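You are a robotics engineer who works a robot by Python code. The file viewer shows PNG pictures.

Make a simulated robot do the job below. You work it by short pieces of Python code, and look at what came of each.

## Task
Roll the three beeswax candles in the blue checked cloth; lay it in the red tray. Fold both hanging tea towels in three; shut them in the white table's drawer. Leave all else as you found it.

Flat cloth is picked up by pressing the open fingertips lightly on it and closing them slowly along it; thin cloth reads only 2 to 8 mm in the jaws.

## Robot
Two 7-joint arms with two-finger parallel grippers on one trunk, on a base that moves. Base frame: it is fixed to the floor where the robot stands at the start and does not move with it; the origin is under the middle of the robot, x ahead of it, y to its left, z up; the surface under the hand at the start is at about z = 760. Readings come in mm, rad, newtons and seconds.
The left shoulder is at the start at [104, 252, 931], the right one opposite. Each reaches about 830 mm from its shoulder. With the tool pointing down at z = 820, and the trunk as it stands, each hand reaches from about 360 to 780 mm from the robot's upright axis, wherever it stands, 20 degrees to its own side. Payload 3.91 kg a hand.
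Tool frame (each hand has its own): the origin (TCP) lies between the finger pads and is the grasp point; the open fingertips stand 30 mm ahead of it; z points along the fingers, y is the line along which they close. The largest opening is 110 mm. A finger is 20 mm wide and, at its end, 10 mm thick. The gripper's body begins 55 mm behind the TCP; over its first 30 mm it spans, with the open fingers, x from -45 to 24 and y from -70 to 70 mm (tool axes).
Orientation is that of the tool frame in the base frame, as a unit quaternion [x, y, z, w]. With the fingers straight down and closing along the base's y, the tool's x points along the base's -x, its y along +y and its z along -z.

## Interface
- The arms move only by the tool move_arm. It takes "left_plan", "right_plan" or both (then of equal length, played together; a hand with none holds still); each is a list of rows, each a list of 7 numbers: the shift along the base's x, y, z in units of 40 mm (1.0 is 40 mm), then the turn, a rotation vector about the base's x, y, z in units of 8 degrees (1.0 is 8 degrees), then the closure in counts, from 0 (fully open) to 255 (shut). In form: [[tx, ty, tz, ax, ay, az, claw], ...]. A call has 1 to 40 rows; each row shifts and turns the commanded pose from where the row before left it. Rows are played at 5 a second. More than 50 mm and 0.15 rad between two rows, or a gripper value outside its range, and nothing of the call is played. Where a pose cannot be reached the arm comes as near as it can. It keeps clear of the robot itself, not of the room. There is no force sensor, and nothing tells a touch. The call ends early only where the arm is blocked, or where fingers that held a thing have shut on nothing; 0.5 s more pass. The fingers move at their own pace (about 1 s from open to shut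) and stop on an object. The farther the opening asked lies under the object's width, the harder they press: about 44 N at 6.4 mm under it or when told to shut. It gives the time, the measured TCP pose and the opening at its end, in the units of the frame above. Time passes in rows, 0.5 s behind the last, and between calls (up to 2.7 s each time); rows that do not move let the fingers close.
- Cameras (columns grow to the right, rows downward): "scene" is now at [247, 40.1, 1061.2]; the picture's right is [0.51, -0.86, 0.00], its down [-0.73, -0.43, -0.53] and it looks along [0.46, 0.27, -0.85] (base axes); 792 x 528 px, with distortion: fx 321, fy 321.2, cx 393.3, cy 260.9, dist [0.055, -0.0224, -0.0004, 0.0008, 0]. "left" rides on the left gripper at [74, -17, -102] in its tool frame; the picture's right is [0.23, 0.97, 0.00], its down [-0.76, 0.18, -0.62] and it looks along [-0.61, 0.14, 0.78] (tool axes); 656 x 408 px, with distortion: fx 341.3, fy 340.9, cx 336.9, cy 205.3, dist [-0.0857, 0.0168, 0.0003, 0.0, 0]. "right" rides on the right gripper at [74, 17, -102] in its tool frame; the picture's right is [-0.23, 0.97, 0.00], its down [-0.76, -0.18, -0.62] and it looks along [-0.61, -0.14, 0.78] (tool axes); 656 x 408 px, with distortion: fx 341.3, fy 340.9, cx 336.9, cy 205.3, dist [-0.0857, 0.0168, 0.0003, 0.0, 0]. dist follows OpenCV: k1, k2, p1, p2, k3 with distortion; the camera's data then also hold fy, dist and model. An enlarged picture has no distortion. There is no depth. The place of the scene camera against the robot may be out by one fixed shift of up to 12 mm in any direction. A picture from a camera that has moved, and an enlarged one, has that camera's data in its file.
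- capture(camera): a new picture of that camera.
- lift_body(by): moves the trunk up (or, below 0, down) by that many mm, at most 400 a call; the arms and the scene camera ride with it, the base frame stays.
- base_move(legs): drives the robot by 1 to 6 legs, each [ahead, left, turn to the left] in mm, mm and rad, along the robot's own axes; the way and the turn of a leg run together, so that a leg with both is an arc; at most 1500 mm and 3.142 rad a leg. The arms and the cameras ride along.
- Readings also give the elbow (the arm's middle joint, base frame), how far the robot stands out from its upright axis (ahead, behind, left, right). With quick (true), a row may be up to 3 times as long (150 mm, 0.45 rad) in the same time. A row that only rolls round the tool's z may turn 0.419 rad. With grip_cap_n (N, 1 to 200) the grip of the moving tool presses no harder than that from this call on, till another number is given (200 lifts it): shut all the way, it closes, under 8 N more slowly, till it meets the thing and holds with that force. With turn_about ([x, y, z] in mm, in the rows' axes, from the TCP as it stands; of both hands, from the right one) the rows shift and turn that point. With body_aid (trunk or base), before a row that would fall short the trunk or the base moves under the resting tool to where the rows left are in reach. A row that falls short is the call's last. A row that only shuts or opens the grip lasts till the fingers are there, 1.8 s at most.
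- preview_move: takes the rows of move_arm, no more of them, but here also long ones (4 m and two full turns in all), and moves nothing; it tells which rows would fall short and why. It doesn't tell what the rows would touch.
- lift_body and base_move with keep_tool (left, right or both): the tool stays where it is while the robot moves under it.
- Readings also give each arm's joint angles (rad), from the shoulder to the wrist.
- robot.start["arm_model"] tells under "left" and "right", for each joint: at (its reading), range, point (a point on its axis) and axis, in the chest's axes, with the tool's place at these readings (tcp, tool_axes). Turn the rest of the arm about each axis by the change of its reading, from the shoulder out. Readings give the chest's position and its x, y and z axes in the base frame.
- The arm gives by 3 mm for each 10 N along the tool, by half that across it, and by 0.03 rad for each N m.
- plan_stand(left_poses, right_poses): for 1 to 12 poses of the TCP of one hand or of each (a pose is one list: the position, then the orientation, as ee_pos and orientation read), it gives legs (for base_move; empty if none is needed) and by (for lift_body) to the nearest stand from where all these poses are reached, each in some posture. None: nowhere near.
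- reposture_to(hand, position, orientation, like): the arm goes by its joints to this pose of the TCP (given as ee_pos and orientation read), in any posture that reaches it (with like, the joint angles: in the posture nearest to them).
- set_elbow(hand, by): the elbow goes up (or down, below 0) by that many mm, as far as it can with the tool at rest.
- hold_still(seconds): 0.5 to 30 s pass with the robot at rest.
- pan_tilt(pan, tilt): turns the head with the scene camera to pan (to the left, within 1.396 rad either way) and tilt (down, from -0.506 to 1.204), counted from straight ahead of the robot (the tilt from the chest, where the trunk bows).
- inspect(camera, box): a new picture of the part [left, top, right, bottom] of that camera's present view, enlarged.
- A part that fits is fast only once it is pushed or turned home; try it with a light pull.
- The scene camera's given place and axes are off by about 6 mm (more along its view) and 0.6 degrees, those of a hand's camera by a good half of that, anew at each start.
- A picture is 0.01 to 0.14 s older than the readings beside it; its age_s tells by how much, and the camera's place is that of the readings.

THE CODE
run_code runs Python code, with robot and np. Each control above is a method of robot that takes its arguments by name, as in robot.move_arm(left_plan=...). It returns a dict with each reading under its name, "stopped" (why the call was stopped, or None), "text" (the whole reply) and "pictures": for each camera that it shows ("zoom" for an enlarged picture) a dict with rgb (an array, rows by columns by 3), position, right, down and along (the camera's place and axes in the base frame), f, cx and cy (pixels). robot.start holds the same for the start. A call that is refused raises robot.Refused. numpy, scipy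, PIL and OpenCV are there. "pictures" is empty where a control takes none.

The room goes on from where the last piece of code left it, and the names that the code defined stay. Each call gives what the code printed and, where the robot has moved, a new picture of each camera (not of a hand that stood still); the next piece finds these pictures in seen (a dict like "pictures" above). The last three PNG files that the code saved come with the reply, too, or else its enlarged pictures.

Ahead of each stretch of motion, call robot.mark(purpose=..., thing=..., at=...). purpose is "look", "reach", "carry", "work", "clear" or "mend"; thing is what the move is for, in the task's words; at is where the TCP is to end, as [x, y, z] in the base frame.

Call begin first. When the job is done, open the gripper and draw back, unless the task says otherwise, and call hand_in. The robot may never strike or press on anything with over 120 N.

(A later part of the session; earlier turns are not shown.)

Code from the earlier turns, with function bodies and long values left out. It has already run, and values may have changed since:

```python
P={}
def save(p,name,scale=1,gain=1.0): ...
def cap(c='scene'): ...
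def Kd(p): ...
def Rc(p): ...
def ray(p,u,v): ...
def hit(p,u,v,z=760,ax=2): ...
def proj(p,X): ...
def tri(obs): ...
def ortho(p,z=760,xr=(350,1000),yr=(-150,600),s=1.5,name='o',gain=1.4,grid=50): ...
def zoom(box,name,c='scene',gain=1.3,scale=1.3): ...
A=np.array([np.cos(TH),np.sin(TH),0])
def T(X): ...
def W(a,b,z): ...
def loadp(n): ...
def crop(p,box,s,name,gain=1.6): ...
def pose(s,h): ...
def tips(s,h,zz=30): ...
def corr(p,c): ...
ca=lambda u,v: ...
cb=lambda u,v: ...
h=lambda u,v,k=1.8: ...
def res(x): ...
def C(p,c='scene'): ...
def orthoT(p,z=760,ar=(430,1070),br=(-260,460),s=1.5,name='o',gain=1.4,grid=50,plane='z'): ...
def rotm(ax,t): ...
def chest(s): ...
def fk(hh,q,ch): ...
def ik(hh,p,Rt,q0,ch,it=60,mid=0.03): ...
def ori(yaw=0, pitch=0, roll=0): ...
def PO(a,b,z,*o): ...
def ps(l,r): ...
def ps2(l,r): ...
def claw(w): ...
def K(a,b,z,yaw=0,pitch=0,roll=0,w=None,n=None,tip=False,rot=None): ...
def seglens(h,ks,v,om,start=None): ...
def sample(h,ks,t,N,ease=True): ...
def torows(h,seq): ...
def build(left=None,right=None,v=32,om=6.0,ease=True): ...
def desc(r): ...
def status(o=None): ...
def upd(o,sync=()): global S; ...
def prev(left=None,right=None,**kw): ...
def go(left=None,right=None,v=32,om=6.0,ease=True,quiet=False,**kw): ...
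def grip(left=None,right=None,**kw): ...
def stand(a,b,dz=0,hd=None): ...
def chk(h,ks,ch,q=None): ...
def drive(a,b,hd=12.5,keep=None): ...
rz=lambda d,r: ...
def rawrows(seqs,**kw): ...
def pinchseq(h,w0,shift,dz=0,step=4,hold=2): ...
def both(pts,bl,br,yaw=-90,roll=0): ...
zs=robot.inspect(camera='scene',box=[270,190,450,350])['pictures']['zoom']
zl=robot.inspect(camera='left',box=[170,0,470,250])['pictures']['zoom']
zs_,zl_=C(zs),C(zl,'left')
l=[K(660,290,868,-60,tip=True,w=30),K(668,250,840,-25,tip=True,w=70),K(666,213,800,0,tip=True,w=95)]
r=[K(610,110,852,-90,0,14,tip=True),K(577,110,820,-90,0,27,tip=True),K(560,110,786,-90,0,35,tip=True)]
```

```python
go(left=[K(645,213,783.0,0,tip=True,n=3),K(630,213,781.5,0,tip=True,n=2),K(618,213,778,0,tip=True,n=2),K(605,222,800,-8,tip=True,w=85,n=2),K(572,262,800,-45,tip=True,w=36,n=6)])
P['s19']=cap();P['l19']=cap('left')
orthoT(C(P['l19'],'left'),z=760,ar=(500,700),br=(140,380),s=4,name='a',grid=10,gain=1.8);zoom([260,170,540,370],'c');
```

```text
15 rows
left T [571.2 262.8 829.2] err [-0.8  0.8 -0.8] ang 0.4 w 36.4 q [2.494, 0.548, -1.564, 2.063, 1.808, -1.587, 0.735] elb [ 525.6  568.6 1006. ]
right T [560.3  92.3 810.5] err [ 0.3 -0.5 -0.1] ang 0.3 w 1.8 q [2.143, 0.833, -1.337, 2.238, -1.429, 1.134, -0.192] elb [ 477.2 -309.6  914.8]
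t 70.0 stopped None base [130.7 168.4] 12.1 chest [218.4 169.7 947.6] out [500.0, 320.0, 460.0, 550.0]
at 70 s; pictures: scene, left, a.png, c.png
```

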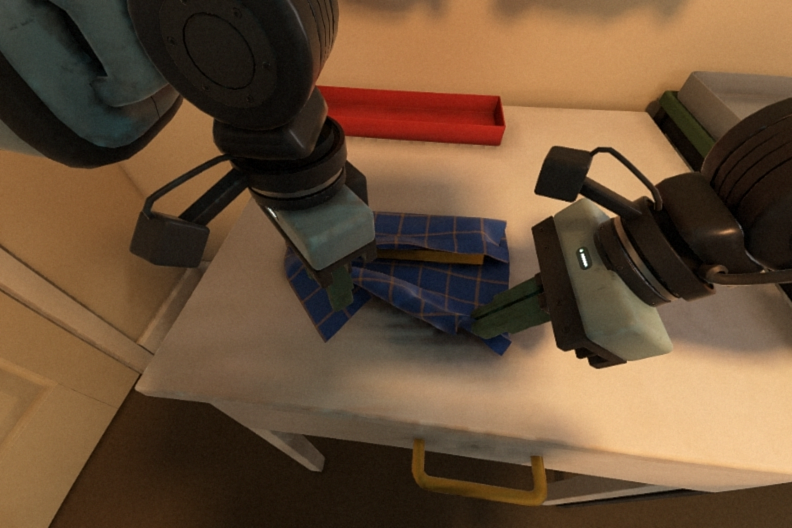

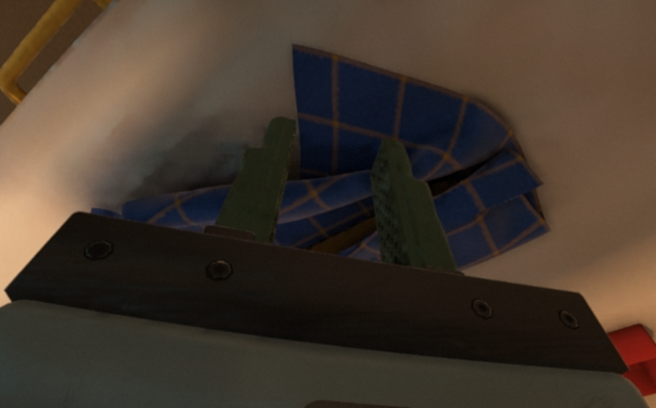

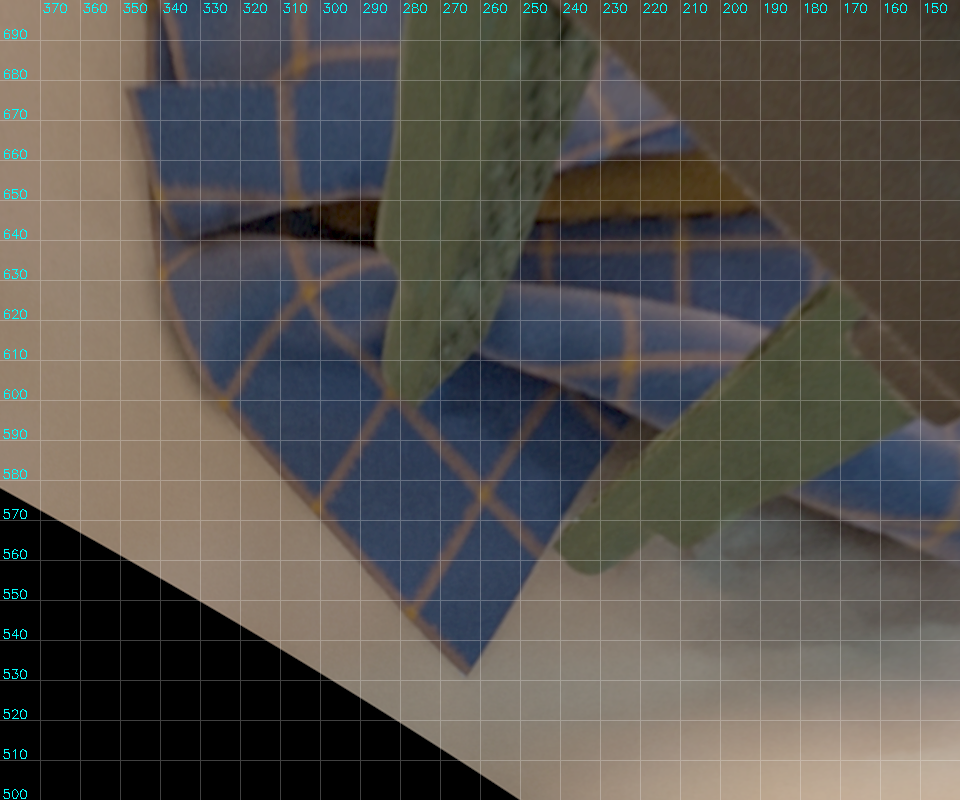

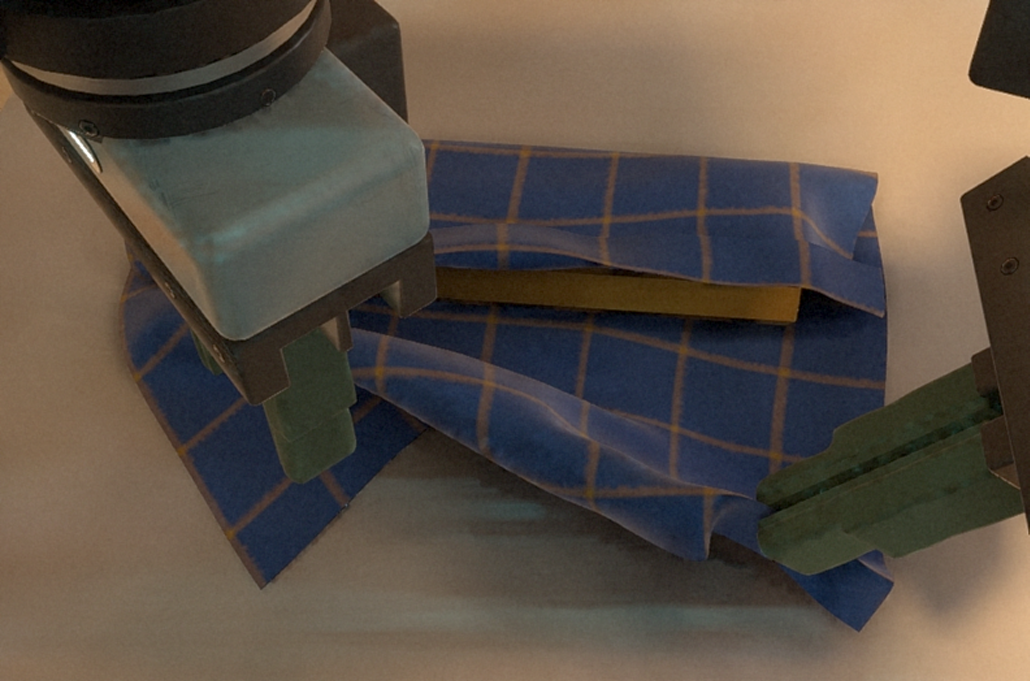

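```python
robot.mark(purpose='mend',thing='blue checked cloth: flap folded back',at=list(W(610,213,797)))
go(left=[K(640,228,803,-12,tip=True,w=80),K(665,213,790,2.5,tip=True,w=95),K(665,213,780.5,2.5,tip=True,n=2)],v=24,om=7)
go(left=[K(641,213,780.3,2.5,tip=True,n=4),K(633,213,773,2.5,tip=True,n=2),K(626,213,767,2.5,tip=True,n=2),K(608,213,766,2.5,tip=True,n=2)])
P['s20']=cap();P['l20']=cap('left')
zoom([260,170,540,370],'c');
```

```text
10 rows
left T [664.3 213.2 811.5] err [-0.7  0.2  1. ] ang 0.1 w 95.0 q [2.473, 0.33, -1.658, 1.63, 1.777, -1.545, 1.335] elb [ 551.3  500.6 1004.1]
right T [560.1  92.4 810.7] err [ 0.1 -0.4  0.1] ang 0.3 w 1.8 q [2.142, 0.833, -1.337, 2.236, -1.431, 1.134, -0.192] elb [ 477.2 -309.6  914.8]
t 72.3 stopped None base [130.7 168.4] 12.1 chest [217.8 169.7 948.7] out [580.0, 320.0, 390.0, 550.0]
10 rows
left T [608.3 213.5 795.8] err [ 0.3  0.5 -0.2] ang 0.1 w 95.0 q [2.47, 0.377, -1.67, 1.861, 1.758, -1.497, 1.511] elb [ 547.5  515.6 1003. ]
right T [560.3  92.4 810.4] err [ 0.3 -0.4 -0.2] ang 0.2 w 1.8 q [2.138, 0.833, -1.34, 2.236, -1.435, 1.133, -0.194] elb [ 476.2 -309.4  916.1]
t 74.8 stopped None base [130.8 168.4] 12.1 chest [217.8 169.5 950. ] out [520.0, 320.0, 400.0, 550.0]
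at 75 s; pictures: scene, left, c.png
```

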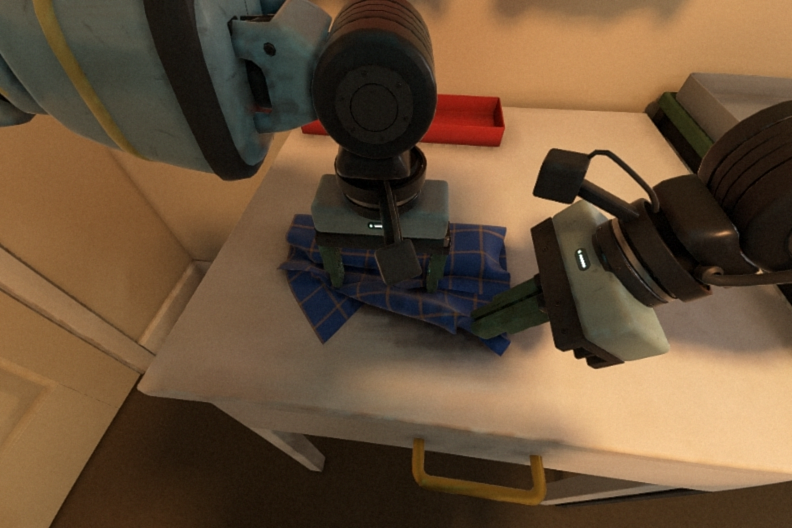

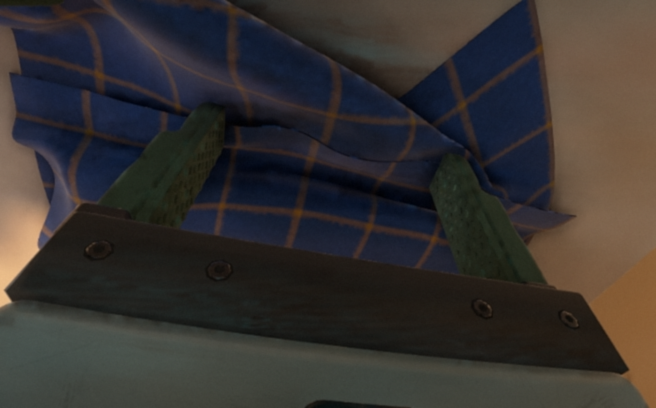

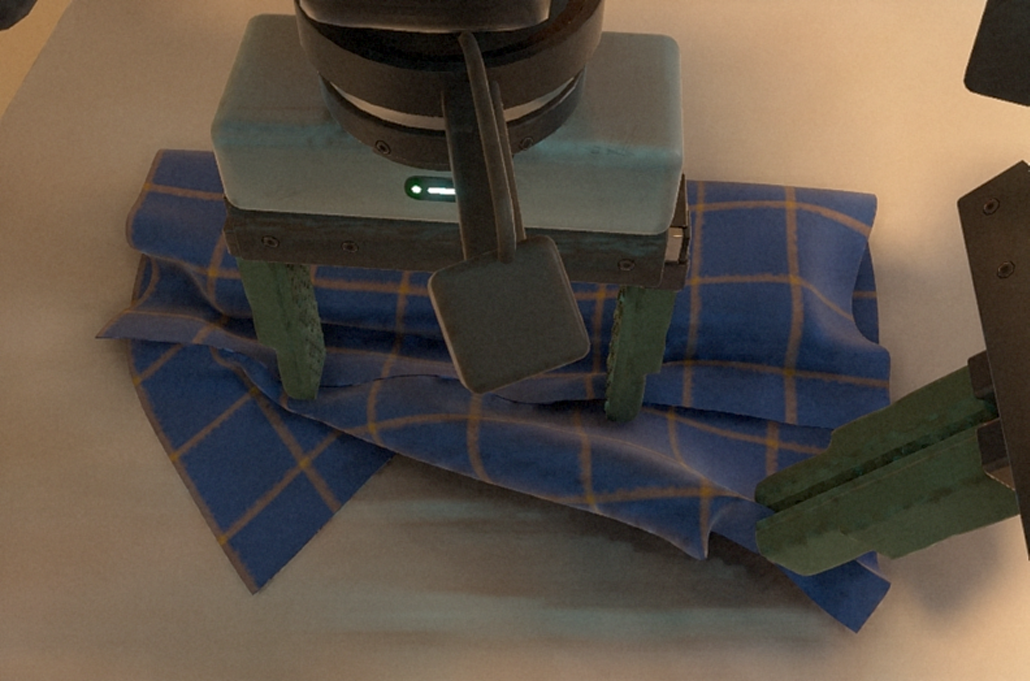

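```python
robot.mark(purpose='mend',thing='loose corner of the blue checked cloth',at=list(W(560,265,790)))
go(left=[K(606,215,790,0,tip=True,n=2),K(585,245,800,-22,tip=True,w=65),K(560,265,790,-50,tip=True,w=34)],v=24,om=7)
P['s21']=cap();P['l21']=cap('left')
orthoT(C(P['l21'],'left'),z=759,ar=(500,700),br=(140,380),s=4,name='a',grid=10,gain=1.8);zoom([260,170,540,370],'c');
```

```text
10 rows
left T [559.5 265.3 819.8] err [-0.5  0.3 -0.2] ang 0.3 w 34.6 q [2.471, 0.559, -1.566, 2.114, 1.785, -1.578, 0.686] elb [ 524.9  571.9 1000.9]
right T [560.1  92.6 810.4] err [ 0.1 -0.2 -0.2] ang 0.2 w 1.8 q [2.14, 0.833, -1.339, 2.236, -1.433, 1.133, -0.194] elb [ 477.2 -309.5  915.9]
t 77.1 stopped None base [130.7 168.4] 12.1 chest [217.6 169.5 949.3] out [490.0, 320.0, 460.0, 550.0]
at 77 s; pictures: scene, left, a.png, c.png
```

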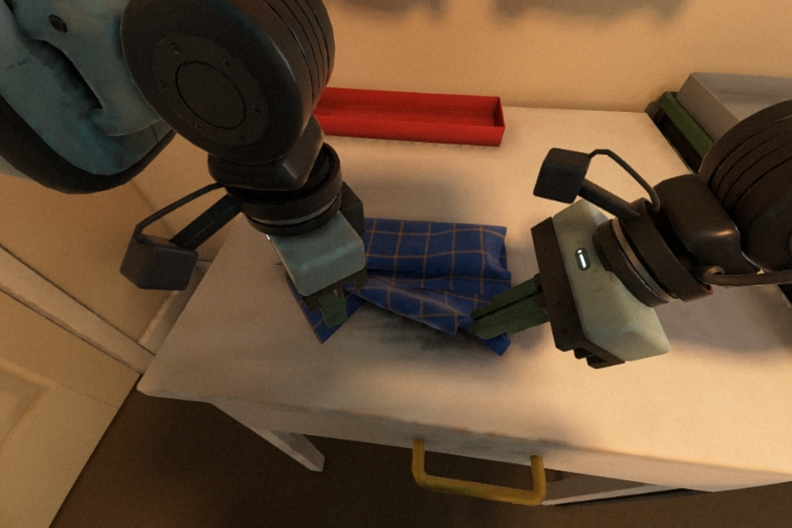

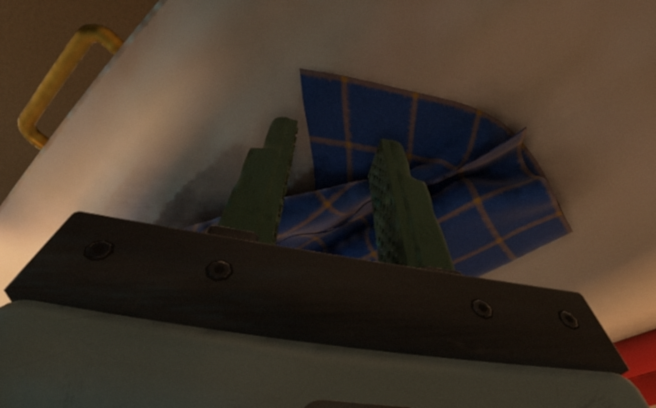

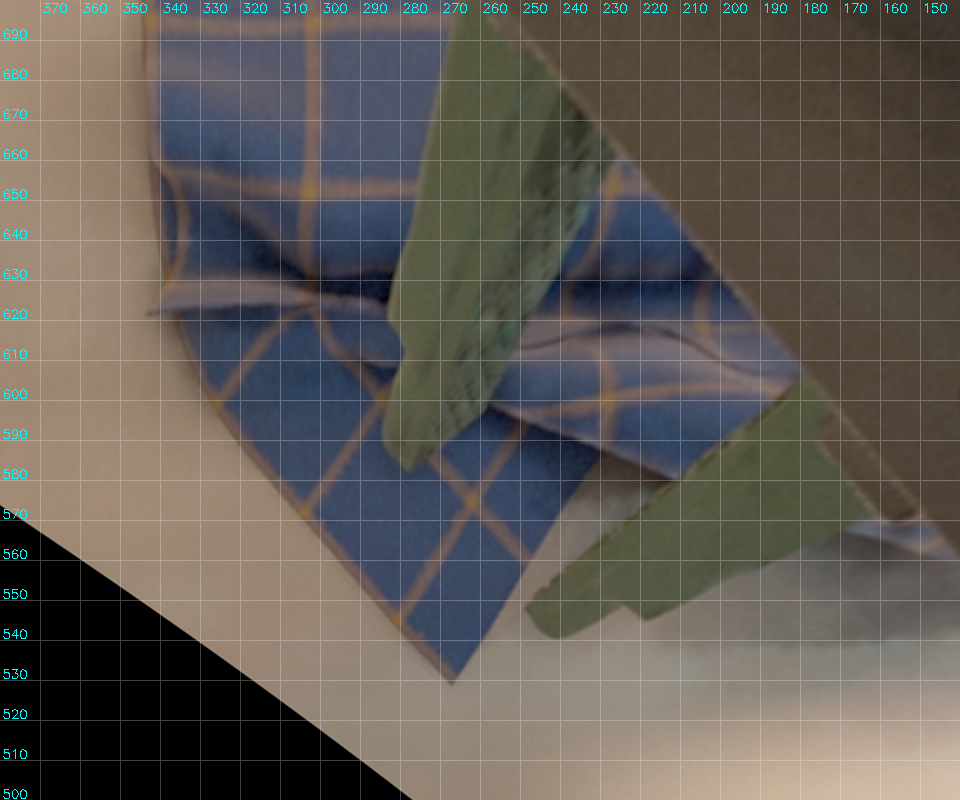

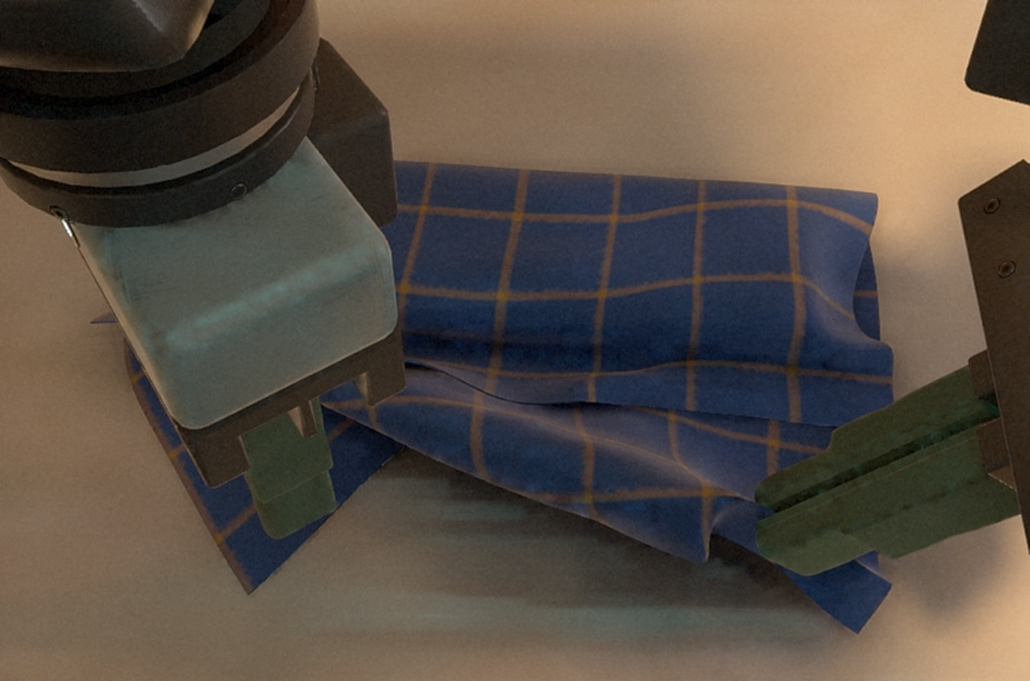

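```python
go(left=[K(565,272,770,-37,tip=True,w=34),K(565,272,757.2,-37,tip=True,n=2)],v=12)
rawrows(dict(left=pinchseq('left',34,0*A,step=3.5)),grip_cap_n=30)
zoom([200,20,480,220],'a',c='left',gain=1.8);
```

```text
5 rows
left T [564.4 271.9 789.2] err [-0.6 -0.1  2. ] ang 0.2 w 34.6 q [2.445, 0.578, -1.635, 2.122, 1.726, -1.522, 0.894] elb [524.6 577.2 989.9]
right T [559.8  92.5 810.6] err [-0.2 -0.3  0. ] ang 0.3 w 1.8 q [2.142, 0.833, -1.337, 2.236, -1.431, 1.134, -0.192] elb [ 477.4 -309.5  915. ]
t 78.4 stopped None base [130.7 168.4] 12.1 chest [217.7 169.4 948.5] out [490.0, 320.0, 470.0, 550.0]
left T [564.6 271.9 789.3] err [-0.4 -0.1  2.1] ang 0.4 w 1.8 q [2.443, 0.579, -1.634, 2.124, 1.721, -1.522, 0.895] elb [524.4 578.  989.1]
right T [559.9  92.5 810.4] err [-0.1 -0.3 -0.2] ang 0.3 w 1.8 q [2.142, 0.833, -1.337, 2.236, -1.431, 1.134, -0.192] elb [ 477.4 -309.5  915. ]
t 83.0 stopped None base [130.7 168.4] 12.1 chest [217.8 169.4 948.4] out [490.0, 320.0, 470.0, 550.0]
at 83 s; pictures: scene, left, a.png
```

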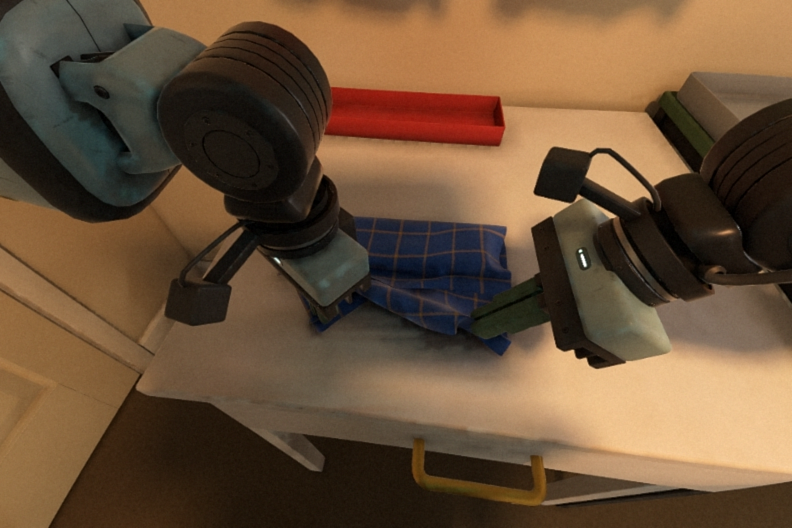

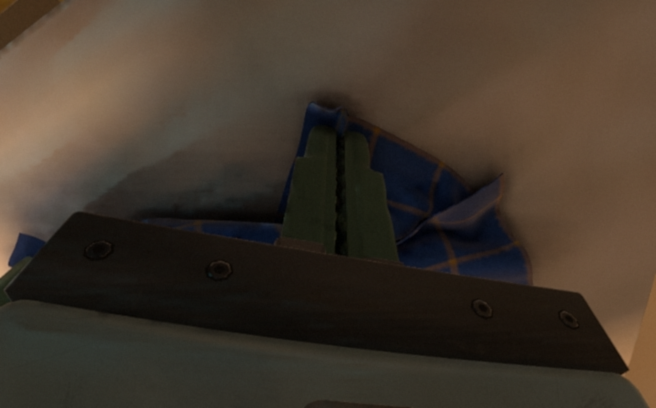

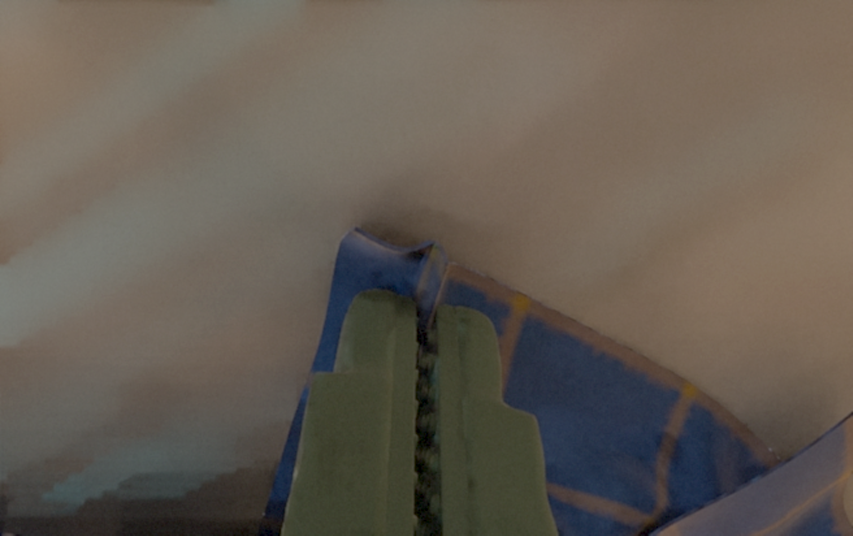

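```python
robot.mark(purpose='work',thing='roll the candles in the blue checked cloth: near hem up and over',at=list(W(619,110,913)))
l=[K(566,298,785,-58,tip=True),K(578,322,815,-82,tip=True),K(597,325,838,-90,tip=True),K(619,325,870,-90,tip=True,n=4)]
r=[K(562,110,797,-90,0,24,tip=True),K(577,110,824,-90,0,10,tip=True),K(601,110,851,-90,0,2,tip=True),K(619,110,882,-90,tip=True,n=4)]
go(l,r,v=16,om=6)
P['s22']=cap();P['l22']=cap('left');P['r22']=cap('right')
orthoT(C(P['l22'],'left'),z=775,ar=(580,760),br=(180,380),s=4,name='a',grid=10,gain=1.8);orthoT(C(P['r22'],'right'),z=775,ar=(580,760),br=(20,220),s=4,name='b',grid=10,gain=1.8);zoom([260,150,560,350],'c');
```

```text
14 rows
left T [618.5 325.  899.7] err [-0.5  0.  -0.3] ang 0.4 w 1.8 q [2.539, 0.663, -1.45, 1.89, 1.876, -1.775, -0.297] elb [ 503.3  602.2 1017.9]
right T [619.2 110.3 912.3] err [0.2 0.3 0.3] ang 0.3 w 1.8 q [2.543, 0.379, -1.424, 1.726, -1.264, 1.775, -0.175] elb [ 538.2 -178.7 1031.1]
t 86.2 stopped None base [130.7 168.4] 12.1 chest [218.2 169.5 948.5] out [540.0, 320.0, 500.0, 410.0]
at 86 s; pictures: scene, right, left, a.png, b.png, c.png
```

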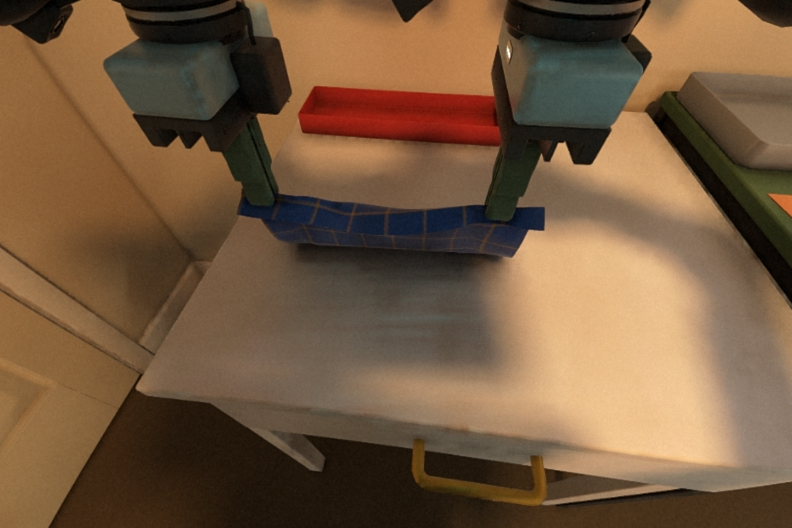

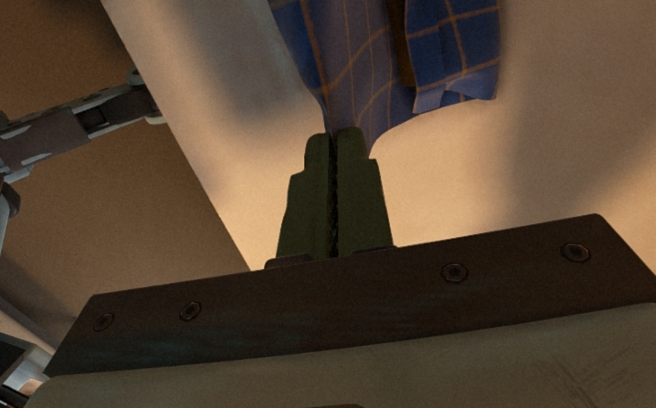

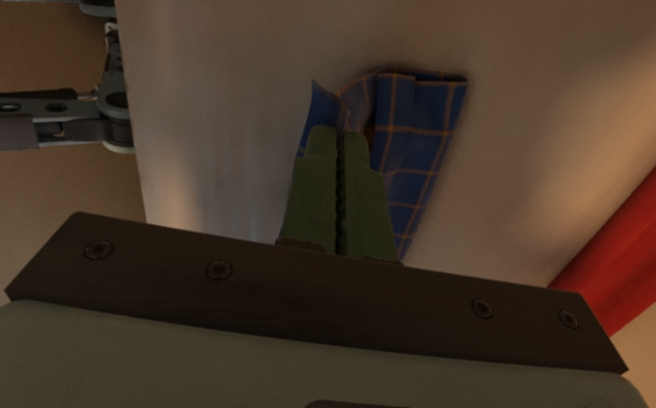

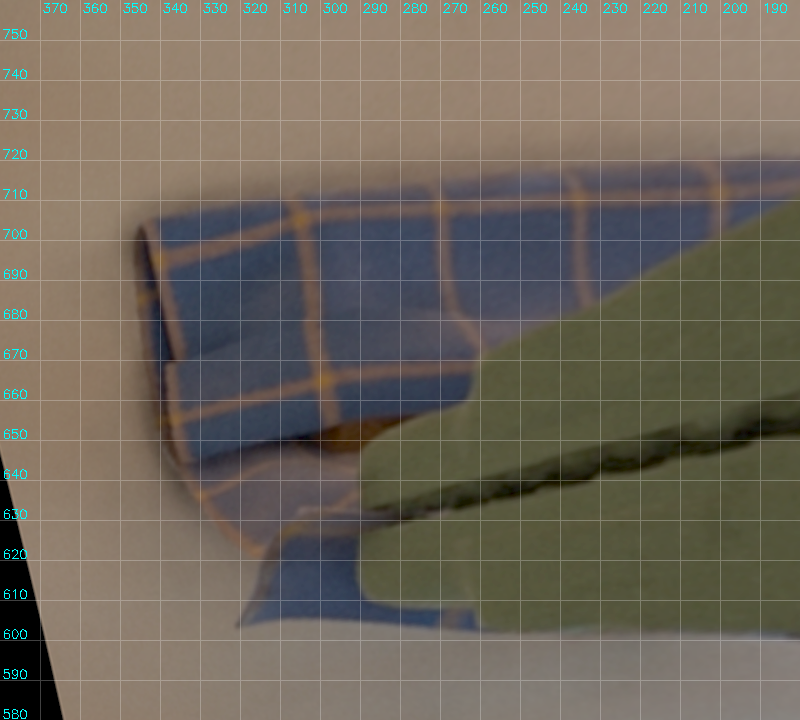

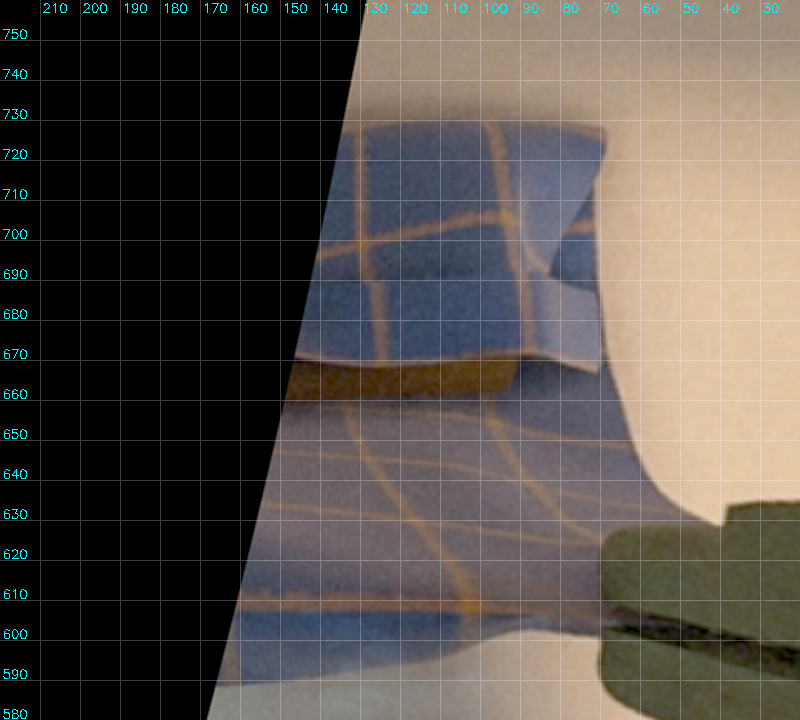

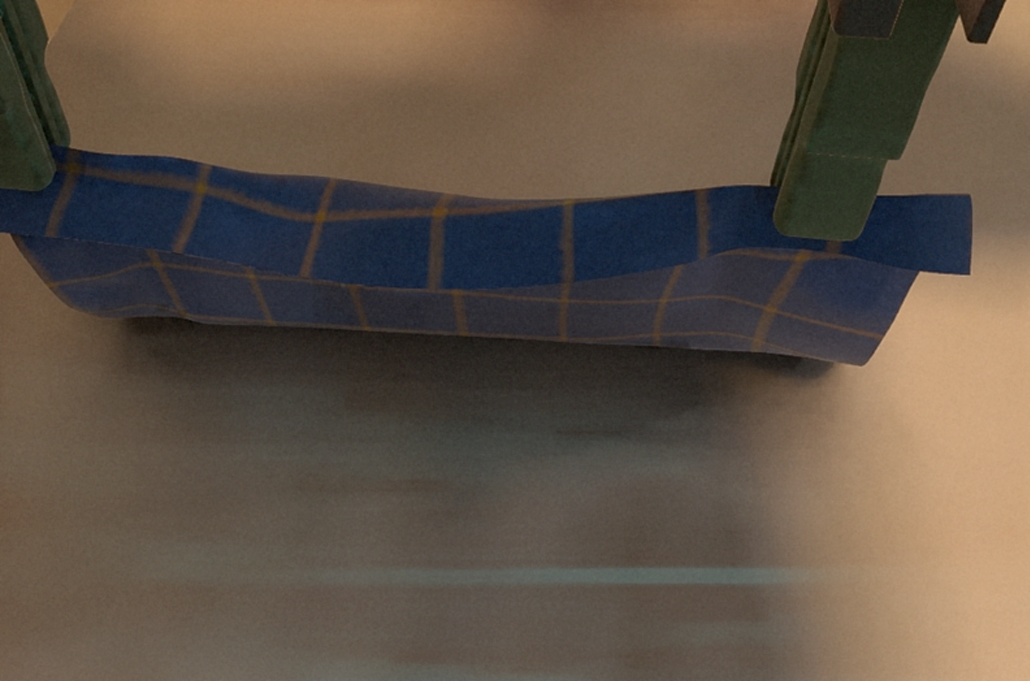

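```python
l=[K(645,325,882,-90,tip=True),K(675,325,885,-90,tip=True),K(718,325,872,-90,tip=True)]
r=[K(648,110,891,-90,tip=True),K(680,110,894,-90,tip=True),K(726,110,880,-90,tip=True)]
go(l,r,v=16,om=6)
P['s23']=cap();P['l23']=cap('left');P['r23']=cap('right')
orthoT(C(P['l23'],'left'),z=775,ar=(620,800),br=(180,380),s=4,name='a',grid=10,gain=1.8);orthoT(C(P['r23'],'right'),z=775,ar=(620,800),br=(20,220),s=4,name='b',grid=10,gain=1.8);zoom([260,130,560,330],'c');
```

```text
7 rows
left T [717.3 324.8 901. ] err [-0.7 -0.2 -1. ] ang 0.2 w 1.8 q [2.517, 0.511, -1.503, 1.466, 1.778, -1.787, -0.583] elb [ 528.4  557.9 1019. ]
right T [726.5 109.8 909.9] err [ 0.5 -0.2 -0.1] ang 0.3 w 1.8 q [2.51, 0.237, -1.468, 1.25, -1.386, 1.803, -0.524] elb [ 551.3 -132.3 1024. ]
t 88.2 stopped None base [130.7 168.4] 12.1 chest [217.7 169.5 950.2] out [650.0, 320.0, 460.0, 370.0]
at 89 s; pictures: scene, right, left, a.png, b.png, c.png
```

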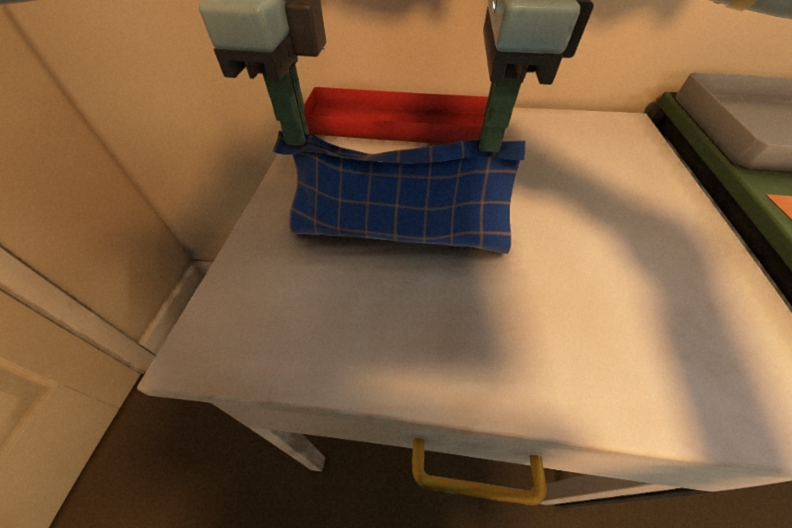

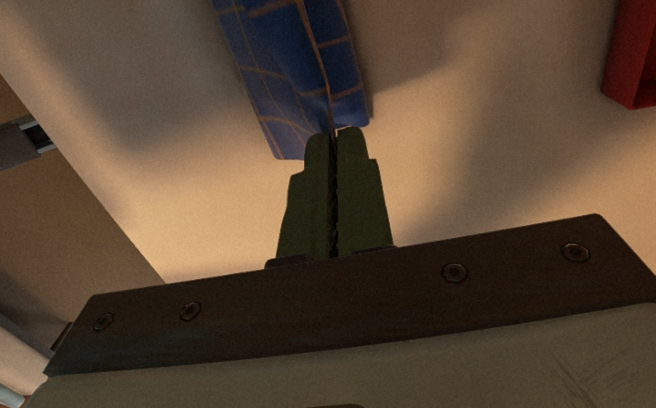

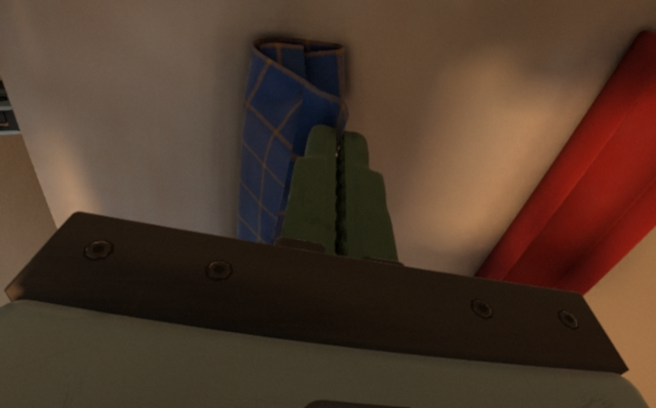

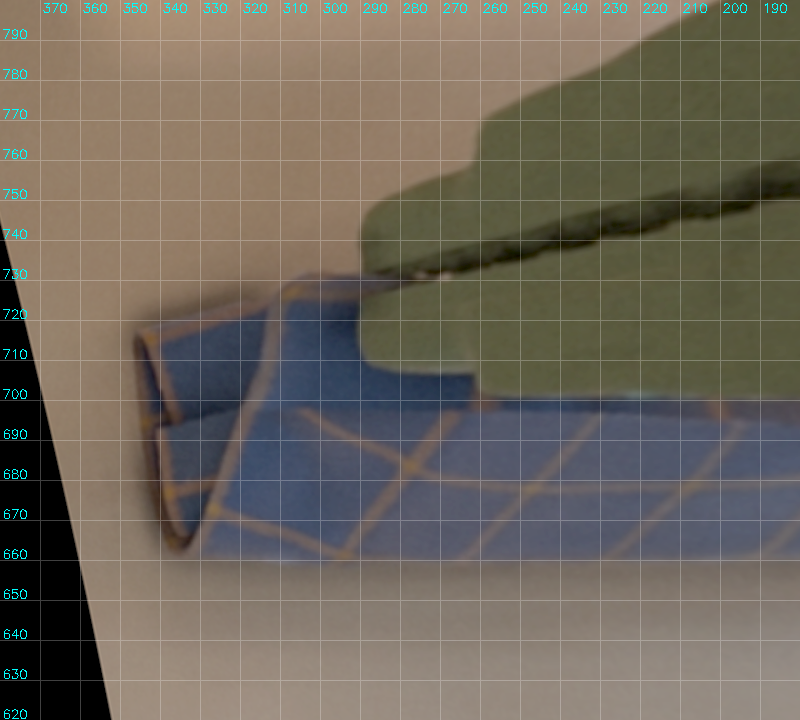

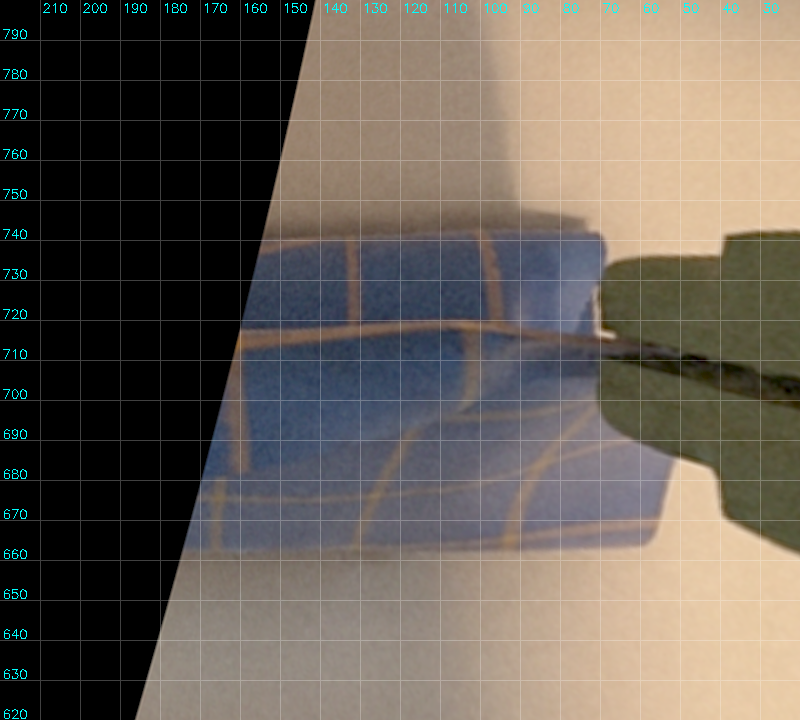

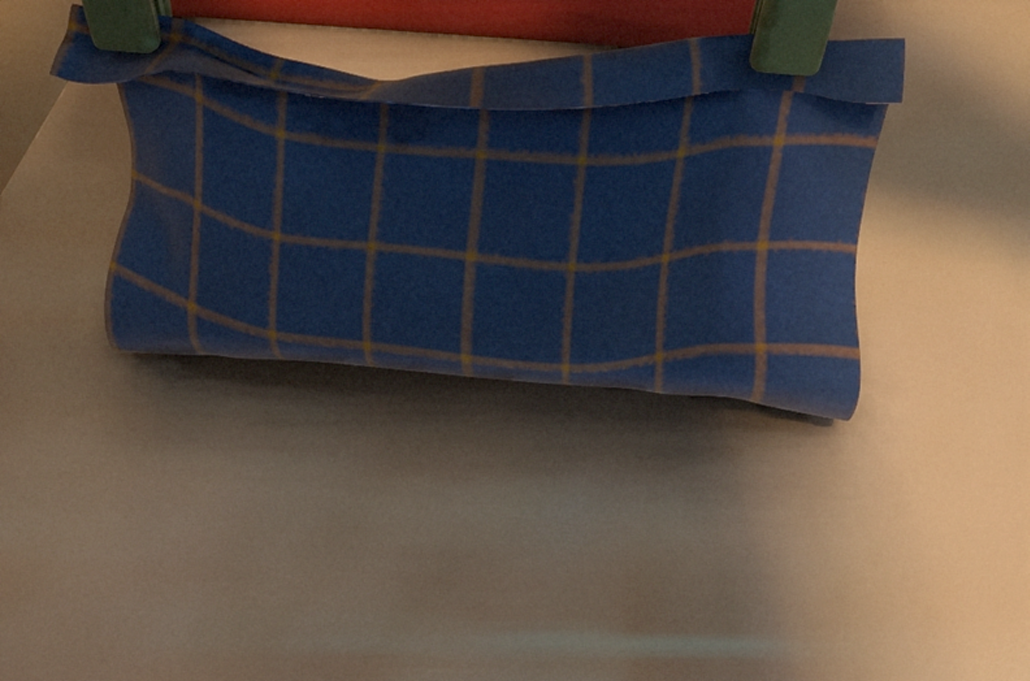

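```python
l=[K(752,325,838,-90,tip=True),K(766,325,798,-90,tip=True),K(765,325,764,-90,tip=True)]
r=[K(763,110,843,-90,tip=True),K(778,110,801,-90,tip=True),K(776,110,766.5,-90,tip=True)]
go(l,r,v=18,om=6)
P['s24']=cap();P['l24']=cap('left');P['r24']=cap('right')
orthoT(C(P['l24'],'left'),z=762,ar=(640,820),br=(180,380),s=4,name='a',grid=10,gain=1.8);orthoT(C(P['r24'],'right'),z=764,ar=(640,820),br=(20,220),s=4,name='b',grid=10,gain=1.8);zoom([280,150,540,290],'c');
```

```text
8 rows
left T [764.8 325.  793.4] err [-0.2 -0.  -0.6] ang 0.2 w 1.8 q [2.351, 0.457, -1.587, 1.328, 1.644, -1.616, -0.696] elb [544.9 541.1 967. ]
right T [775.9 109.8 796.7] err [-0.1 -0.2  0.2] ang 0.2 w 1.8 q [2.349, 0.182, -1.578, 1.089, -1.491, 1.621, -0.663] elb [ 563.7 -113.8  968. ]
t 93.9 stopped None base [130.7 168.4] 12.1 chest [217.8 169.6 949.8] out [700.0, 320.0, 440.0, 350.0]
at 94 s; pictures: scene, right, left, a.png, b.png, c.png
```

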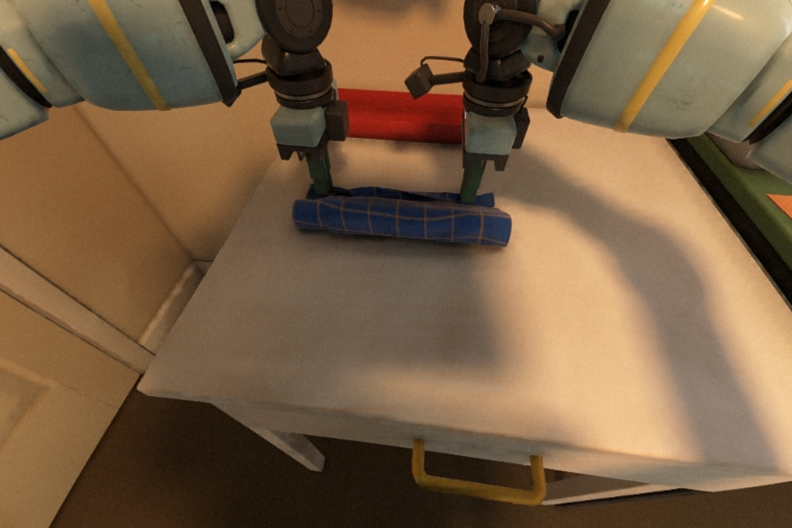

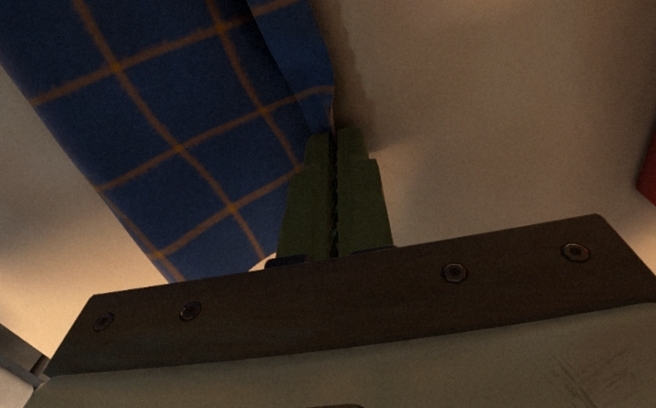

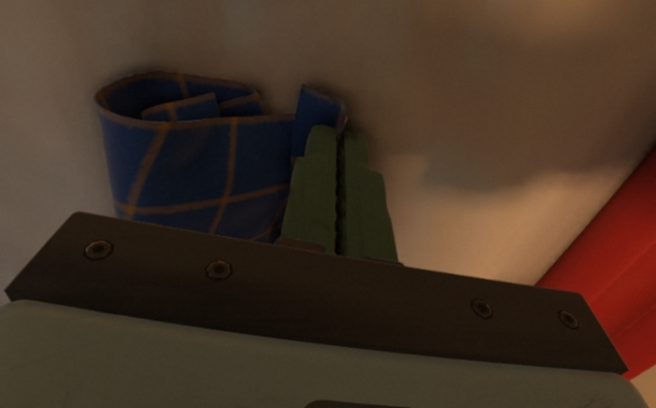

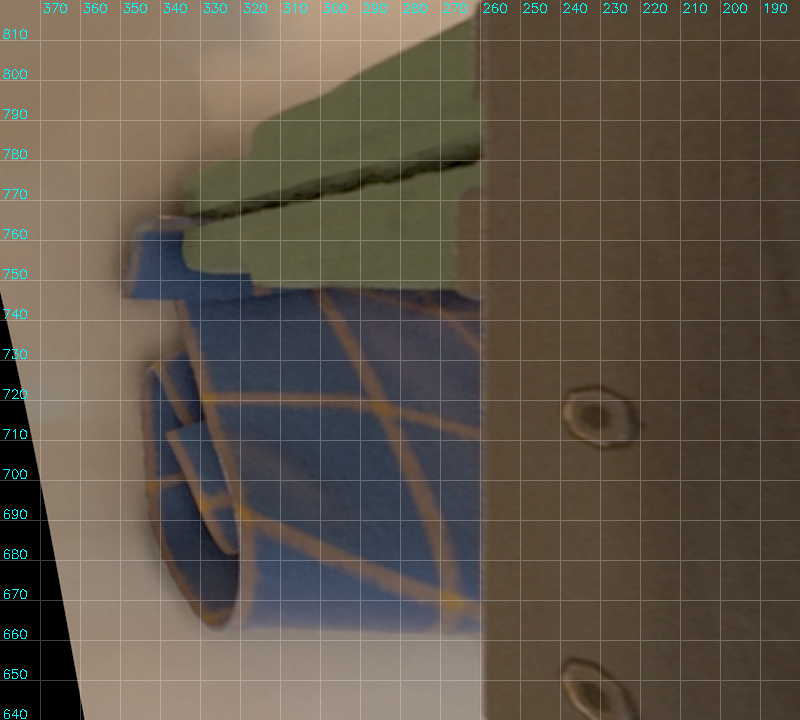

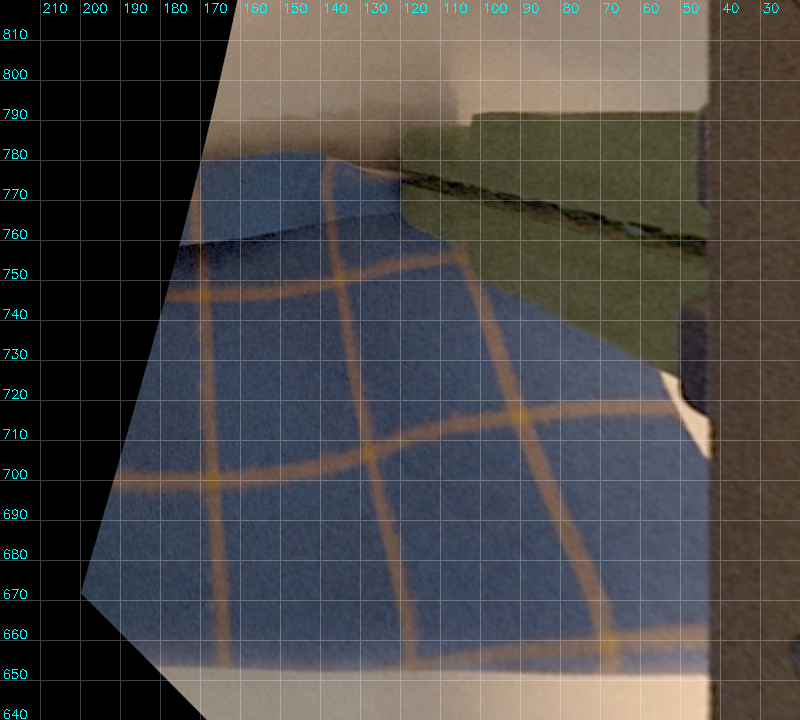

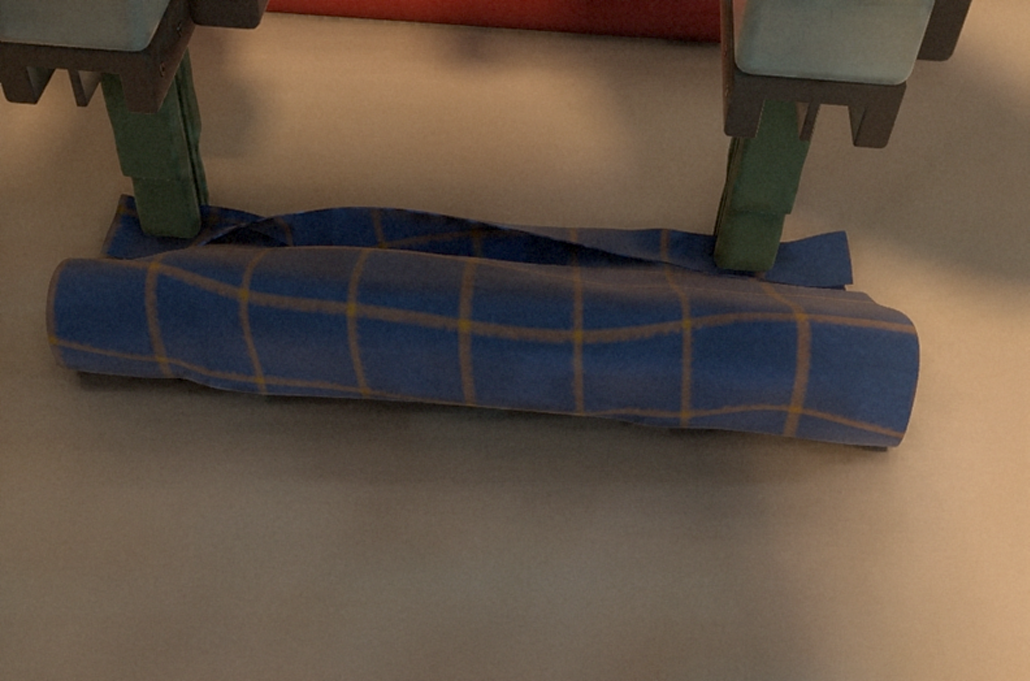

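```python
zs=C(robot.inspect(camera='scene',box=[280,150,540,290])['pictures']['zoom'])
pr_=C(P['r24'],'right'); pl_=C(P['l24'],'left')
def t2(p,ab,z,zs,uv,k=1.3):
    q=proj(p,W(ab[0],ab[1],z))[0]; X,e=tri([(p,*q),(zs,uv[0]/k,uv[1]/k)]); return T(X),e
for ab,uv in [((700,167),(578,336)),((707,128),(687,324)),((716,90),(803,318)),((659,68),(796,408)),((654,117),(685,414)),((750,135),(680,272))]: print('R',t2(pr_,ab,764,zs,uv))
for ab,uv in [((718,285),(245,294)),((670,267),(259,380)),((692,319),(162,359)),((720,328),(150,266))]: print('L',t2(pl_,ab,762,zs,uv))
zoom([60,30,400,240],'a',c='left',gain=2.2);
```

```text
R (array([708.8, 168.5, 776.6]), [0.3, 0.2])
R (array([716.5, 133.6, 778.7]), [0.8, 0.8])
R (array([723.9,  97. , 777.8]), [4.6, 5.1])
R (array([681.7,  94.5, 785.2]), [14.2, 17.4])
R (array([674.2, 130.4, 782.9]), [9.5, 9.8])
R (array([751.9, 135.9, 769.7]), [2.9, 2.5])
L (array([720.9, 286.6, 767.6]), [6.6, 6.9])
L (array([677.2, 272.3, 771.5]), [8.0, 9.0])
L (array([693.4, 312.6, 759.3]), [12.6, 12.1])
L (array([725.5, 325.3, 769.7]), [18.9, 16.2])
at 94 s; pictures: a.png
```

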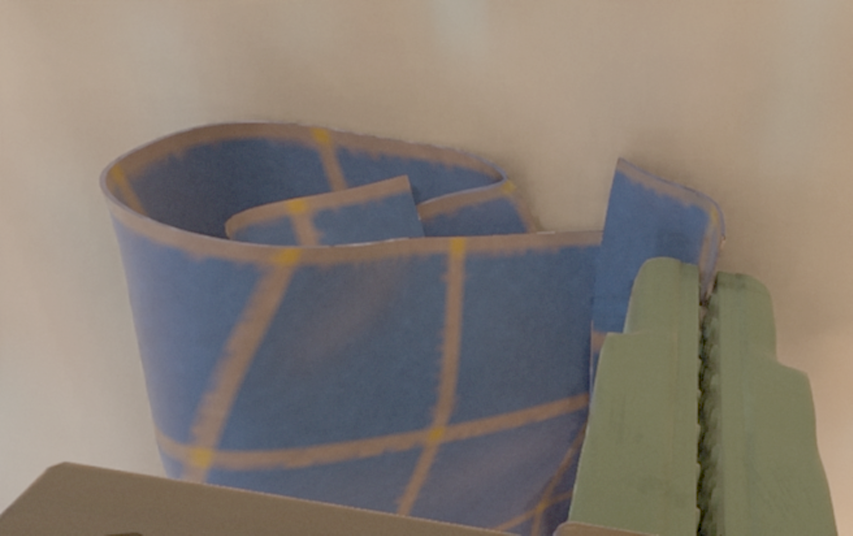

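```python
robot.mark(purpose='clear',thing='hem of the blue checked cloth',at=list(W(800,110,800)))
l=[K(766,325,760.0,-90,tip=True,n=2),K(776,325,759.6,-90,tip=True,w=20,n=2),K(790,325,760,-90,tip=True,n=2),K(802,325,768,-90,tip=True,n=2),K(775,312,812,-90,0,-3,tip=True,w=60,n=2),K(706,288,812,-90,0,-7,tip=True,w=96,n=3)]
r=[K(777,110,762.6,-90,tip=True,n=2),K(787,110,762.2,-90,tip=True,w=20,n=2),K(801,110,762.6,-90,tip=True,n=2),K(812,110,770,-90,tip=True,n=2),K(785,113,815,-90,0,3,tip=True,w=60,n=2),K(712,120,815,-90,0,7,tip=True,w=96,n=3)]
prev(l,r); go(l,r)
P['s25']=cap();P['l25']=cap('left');P['r25']=cap('right')
orthoT(C(P['l25'],'left'),z=768,ar=(640,820),br=(180,380),s=4,name='a',grid=10,gain=1.8);orthoT(C(P['r25'],'right'),z=770,ar=(640,820),br=(20,220),s=4,name='b',grid=10,gain=1.8);zs=C(zoom([280,150,540,290],'c'));
```

```text
13 rows: every row is in reach
13 rows
left T [705.9 292.  842.1] err [-0.1  0.4  0.3] ang 0.2 w 96.5 q [2.409, 0.536, -1.503, 1.581, 1.763, -1.611, -0.499] elb [532.1 565.4 982.9]
right T [711.7 115.8 845.2] err [-0.3 -0.5  0.4] ang 0.5 w 96.1 q [2.393, 0.346, -1.47, 1.457, -1.412, 1.616, -0.438] elb [ 553.  -167.7  982. ]
t 97.0 stopped None base [130.7 168.4] 12.1 chest [218.3 170.  947.6] out [640.0, 320.0, 460.0, 400.0]
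at 97 s; pictures: scene, right, left, a.png, b.png, c.png
```

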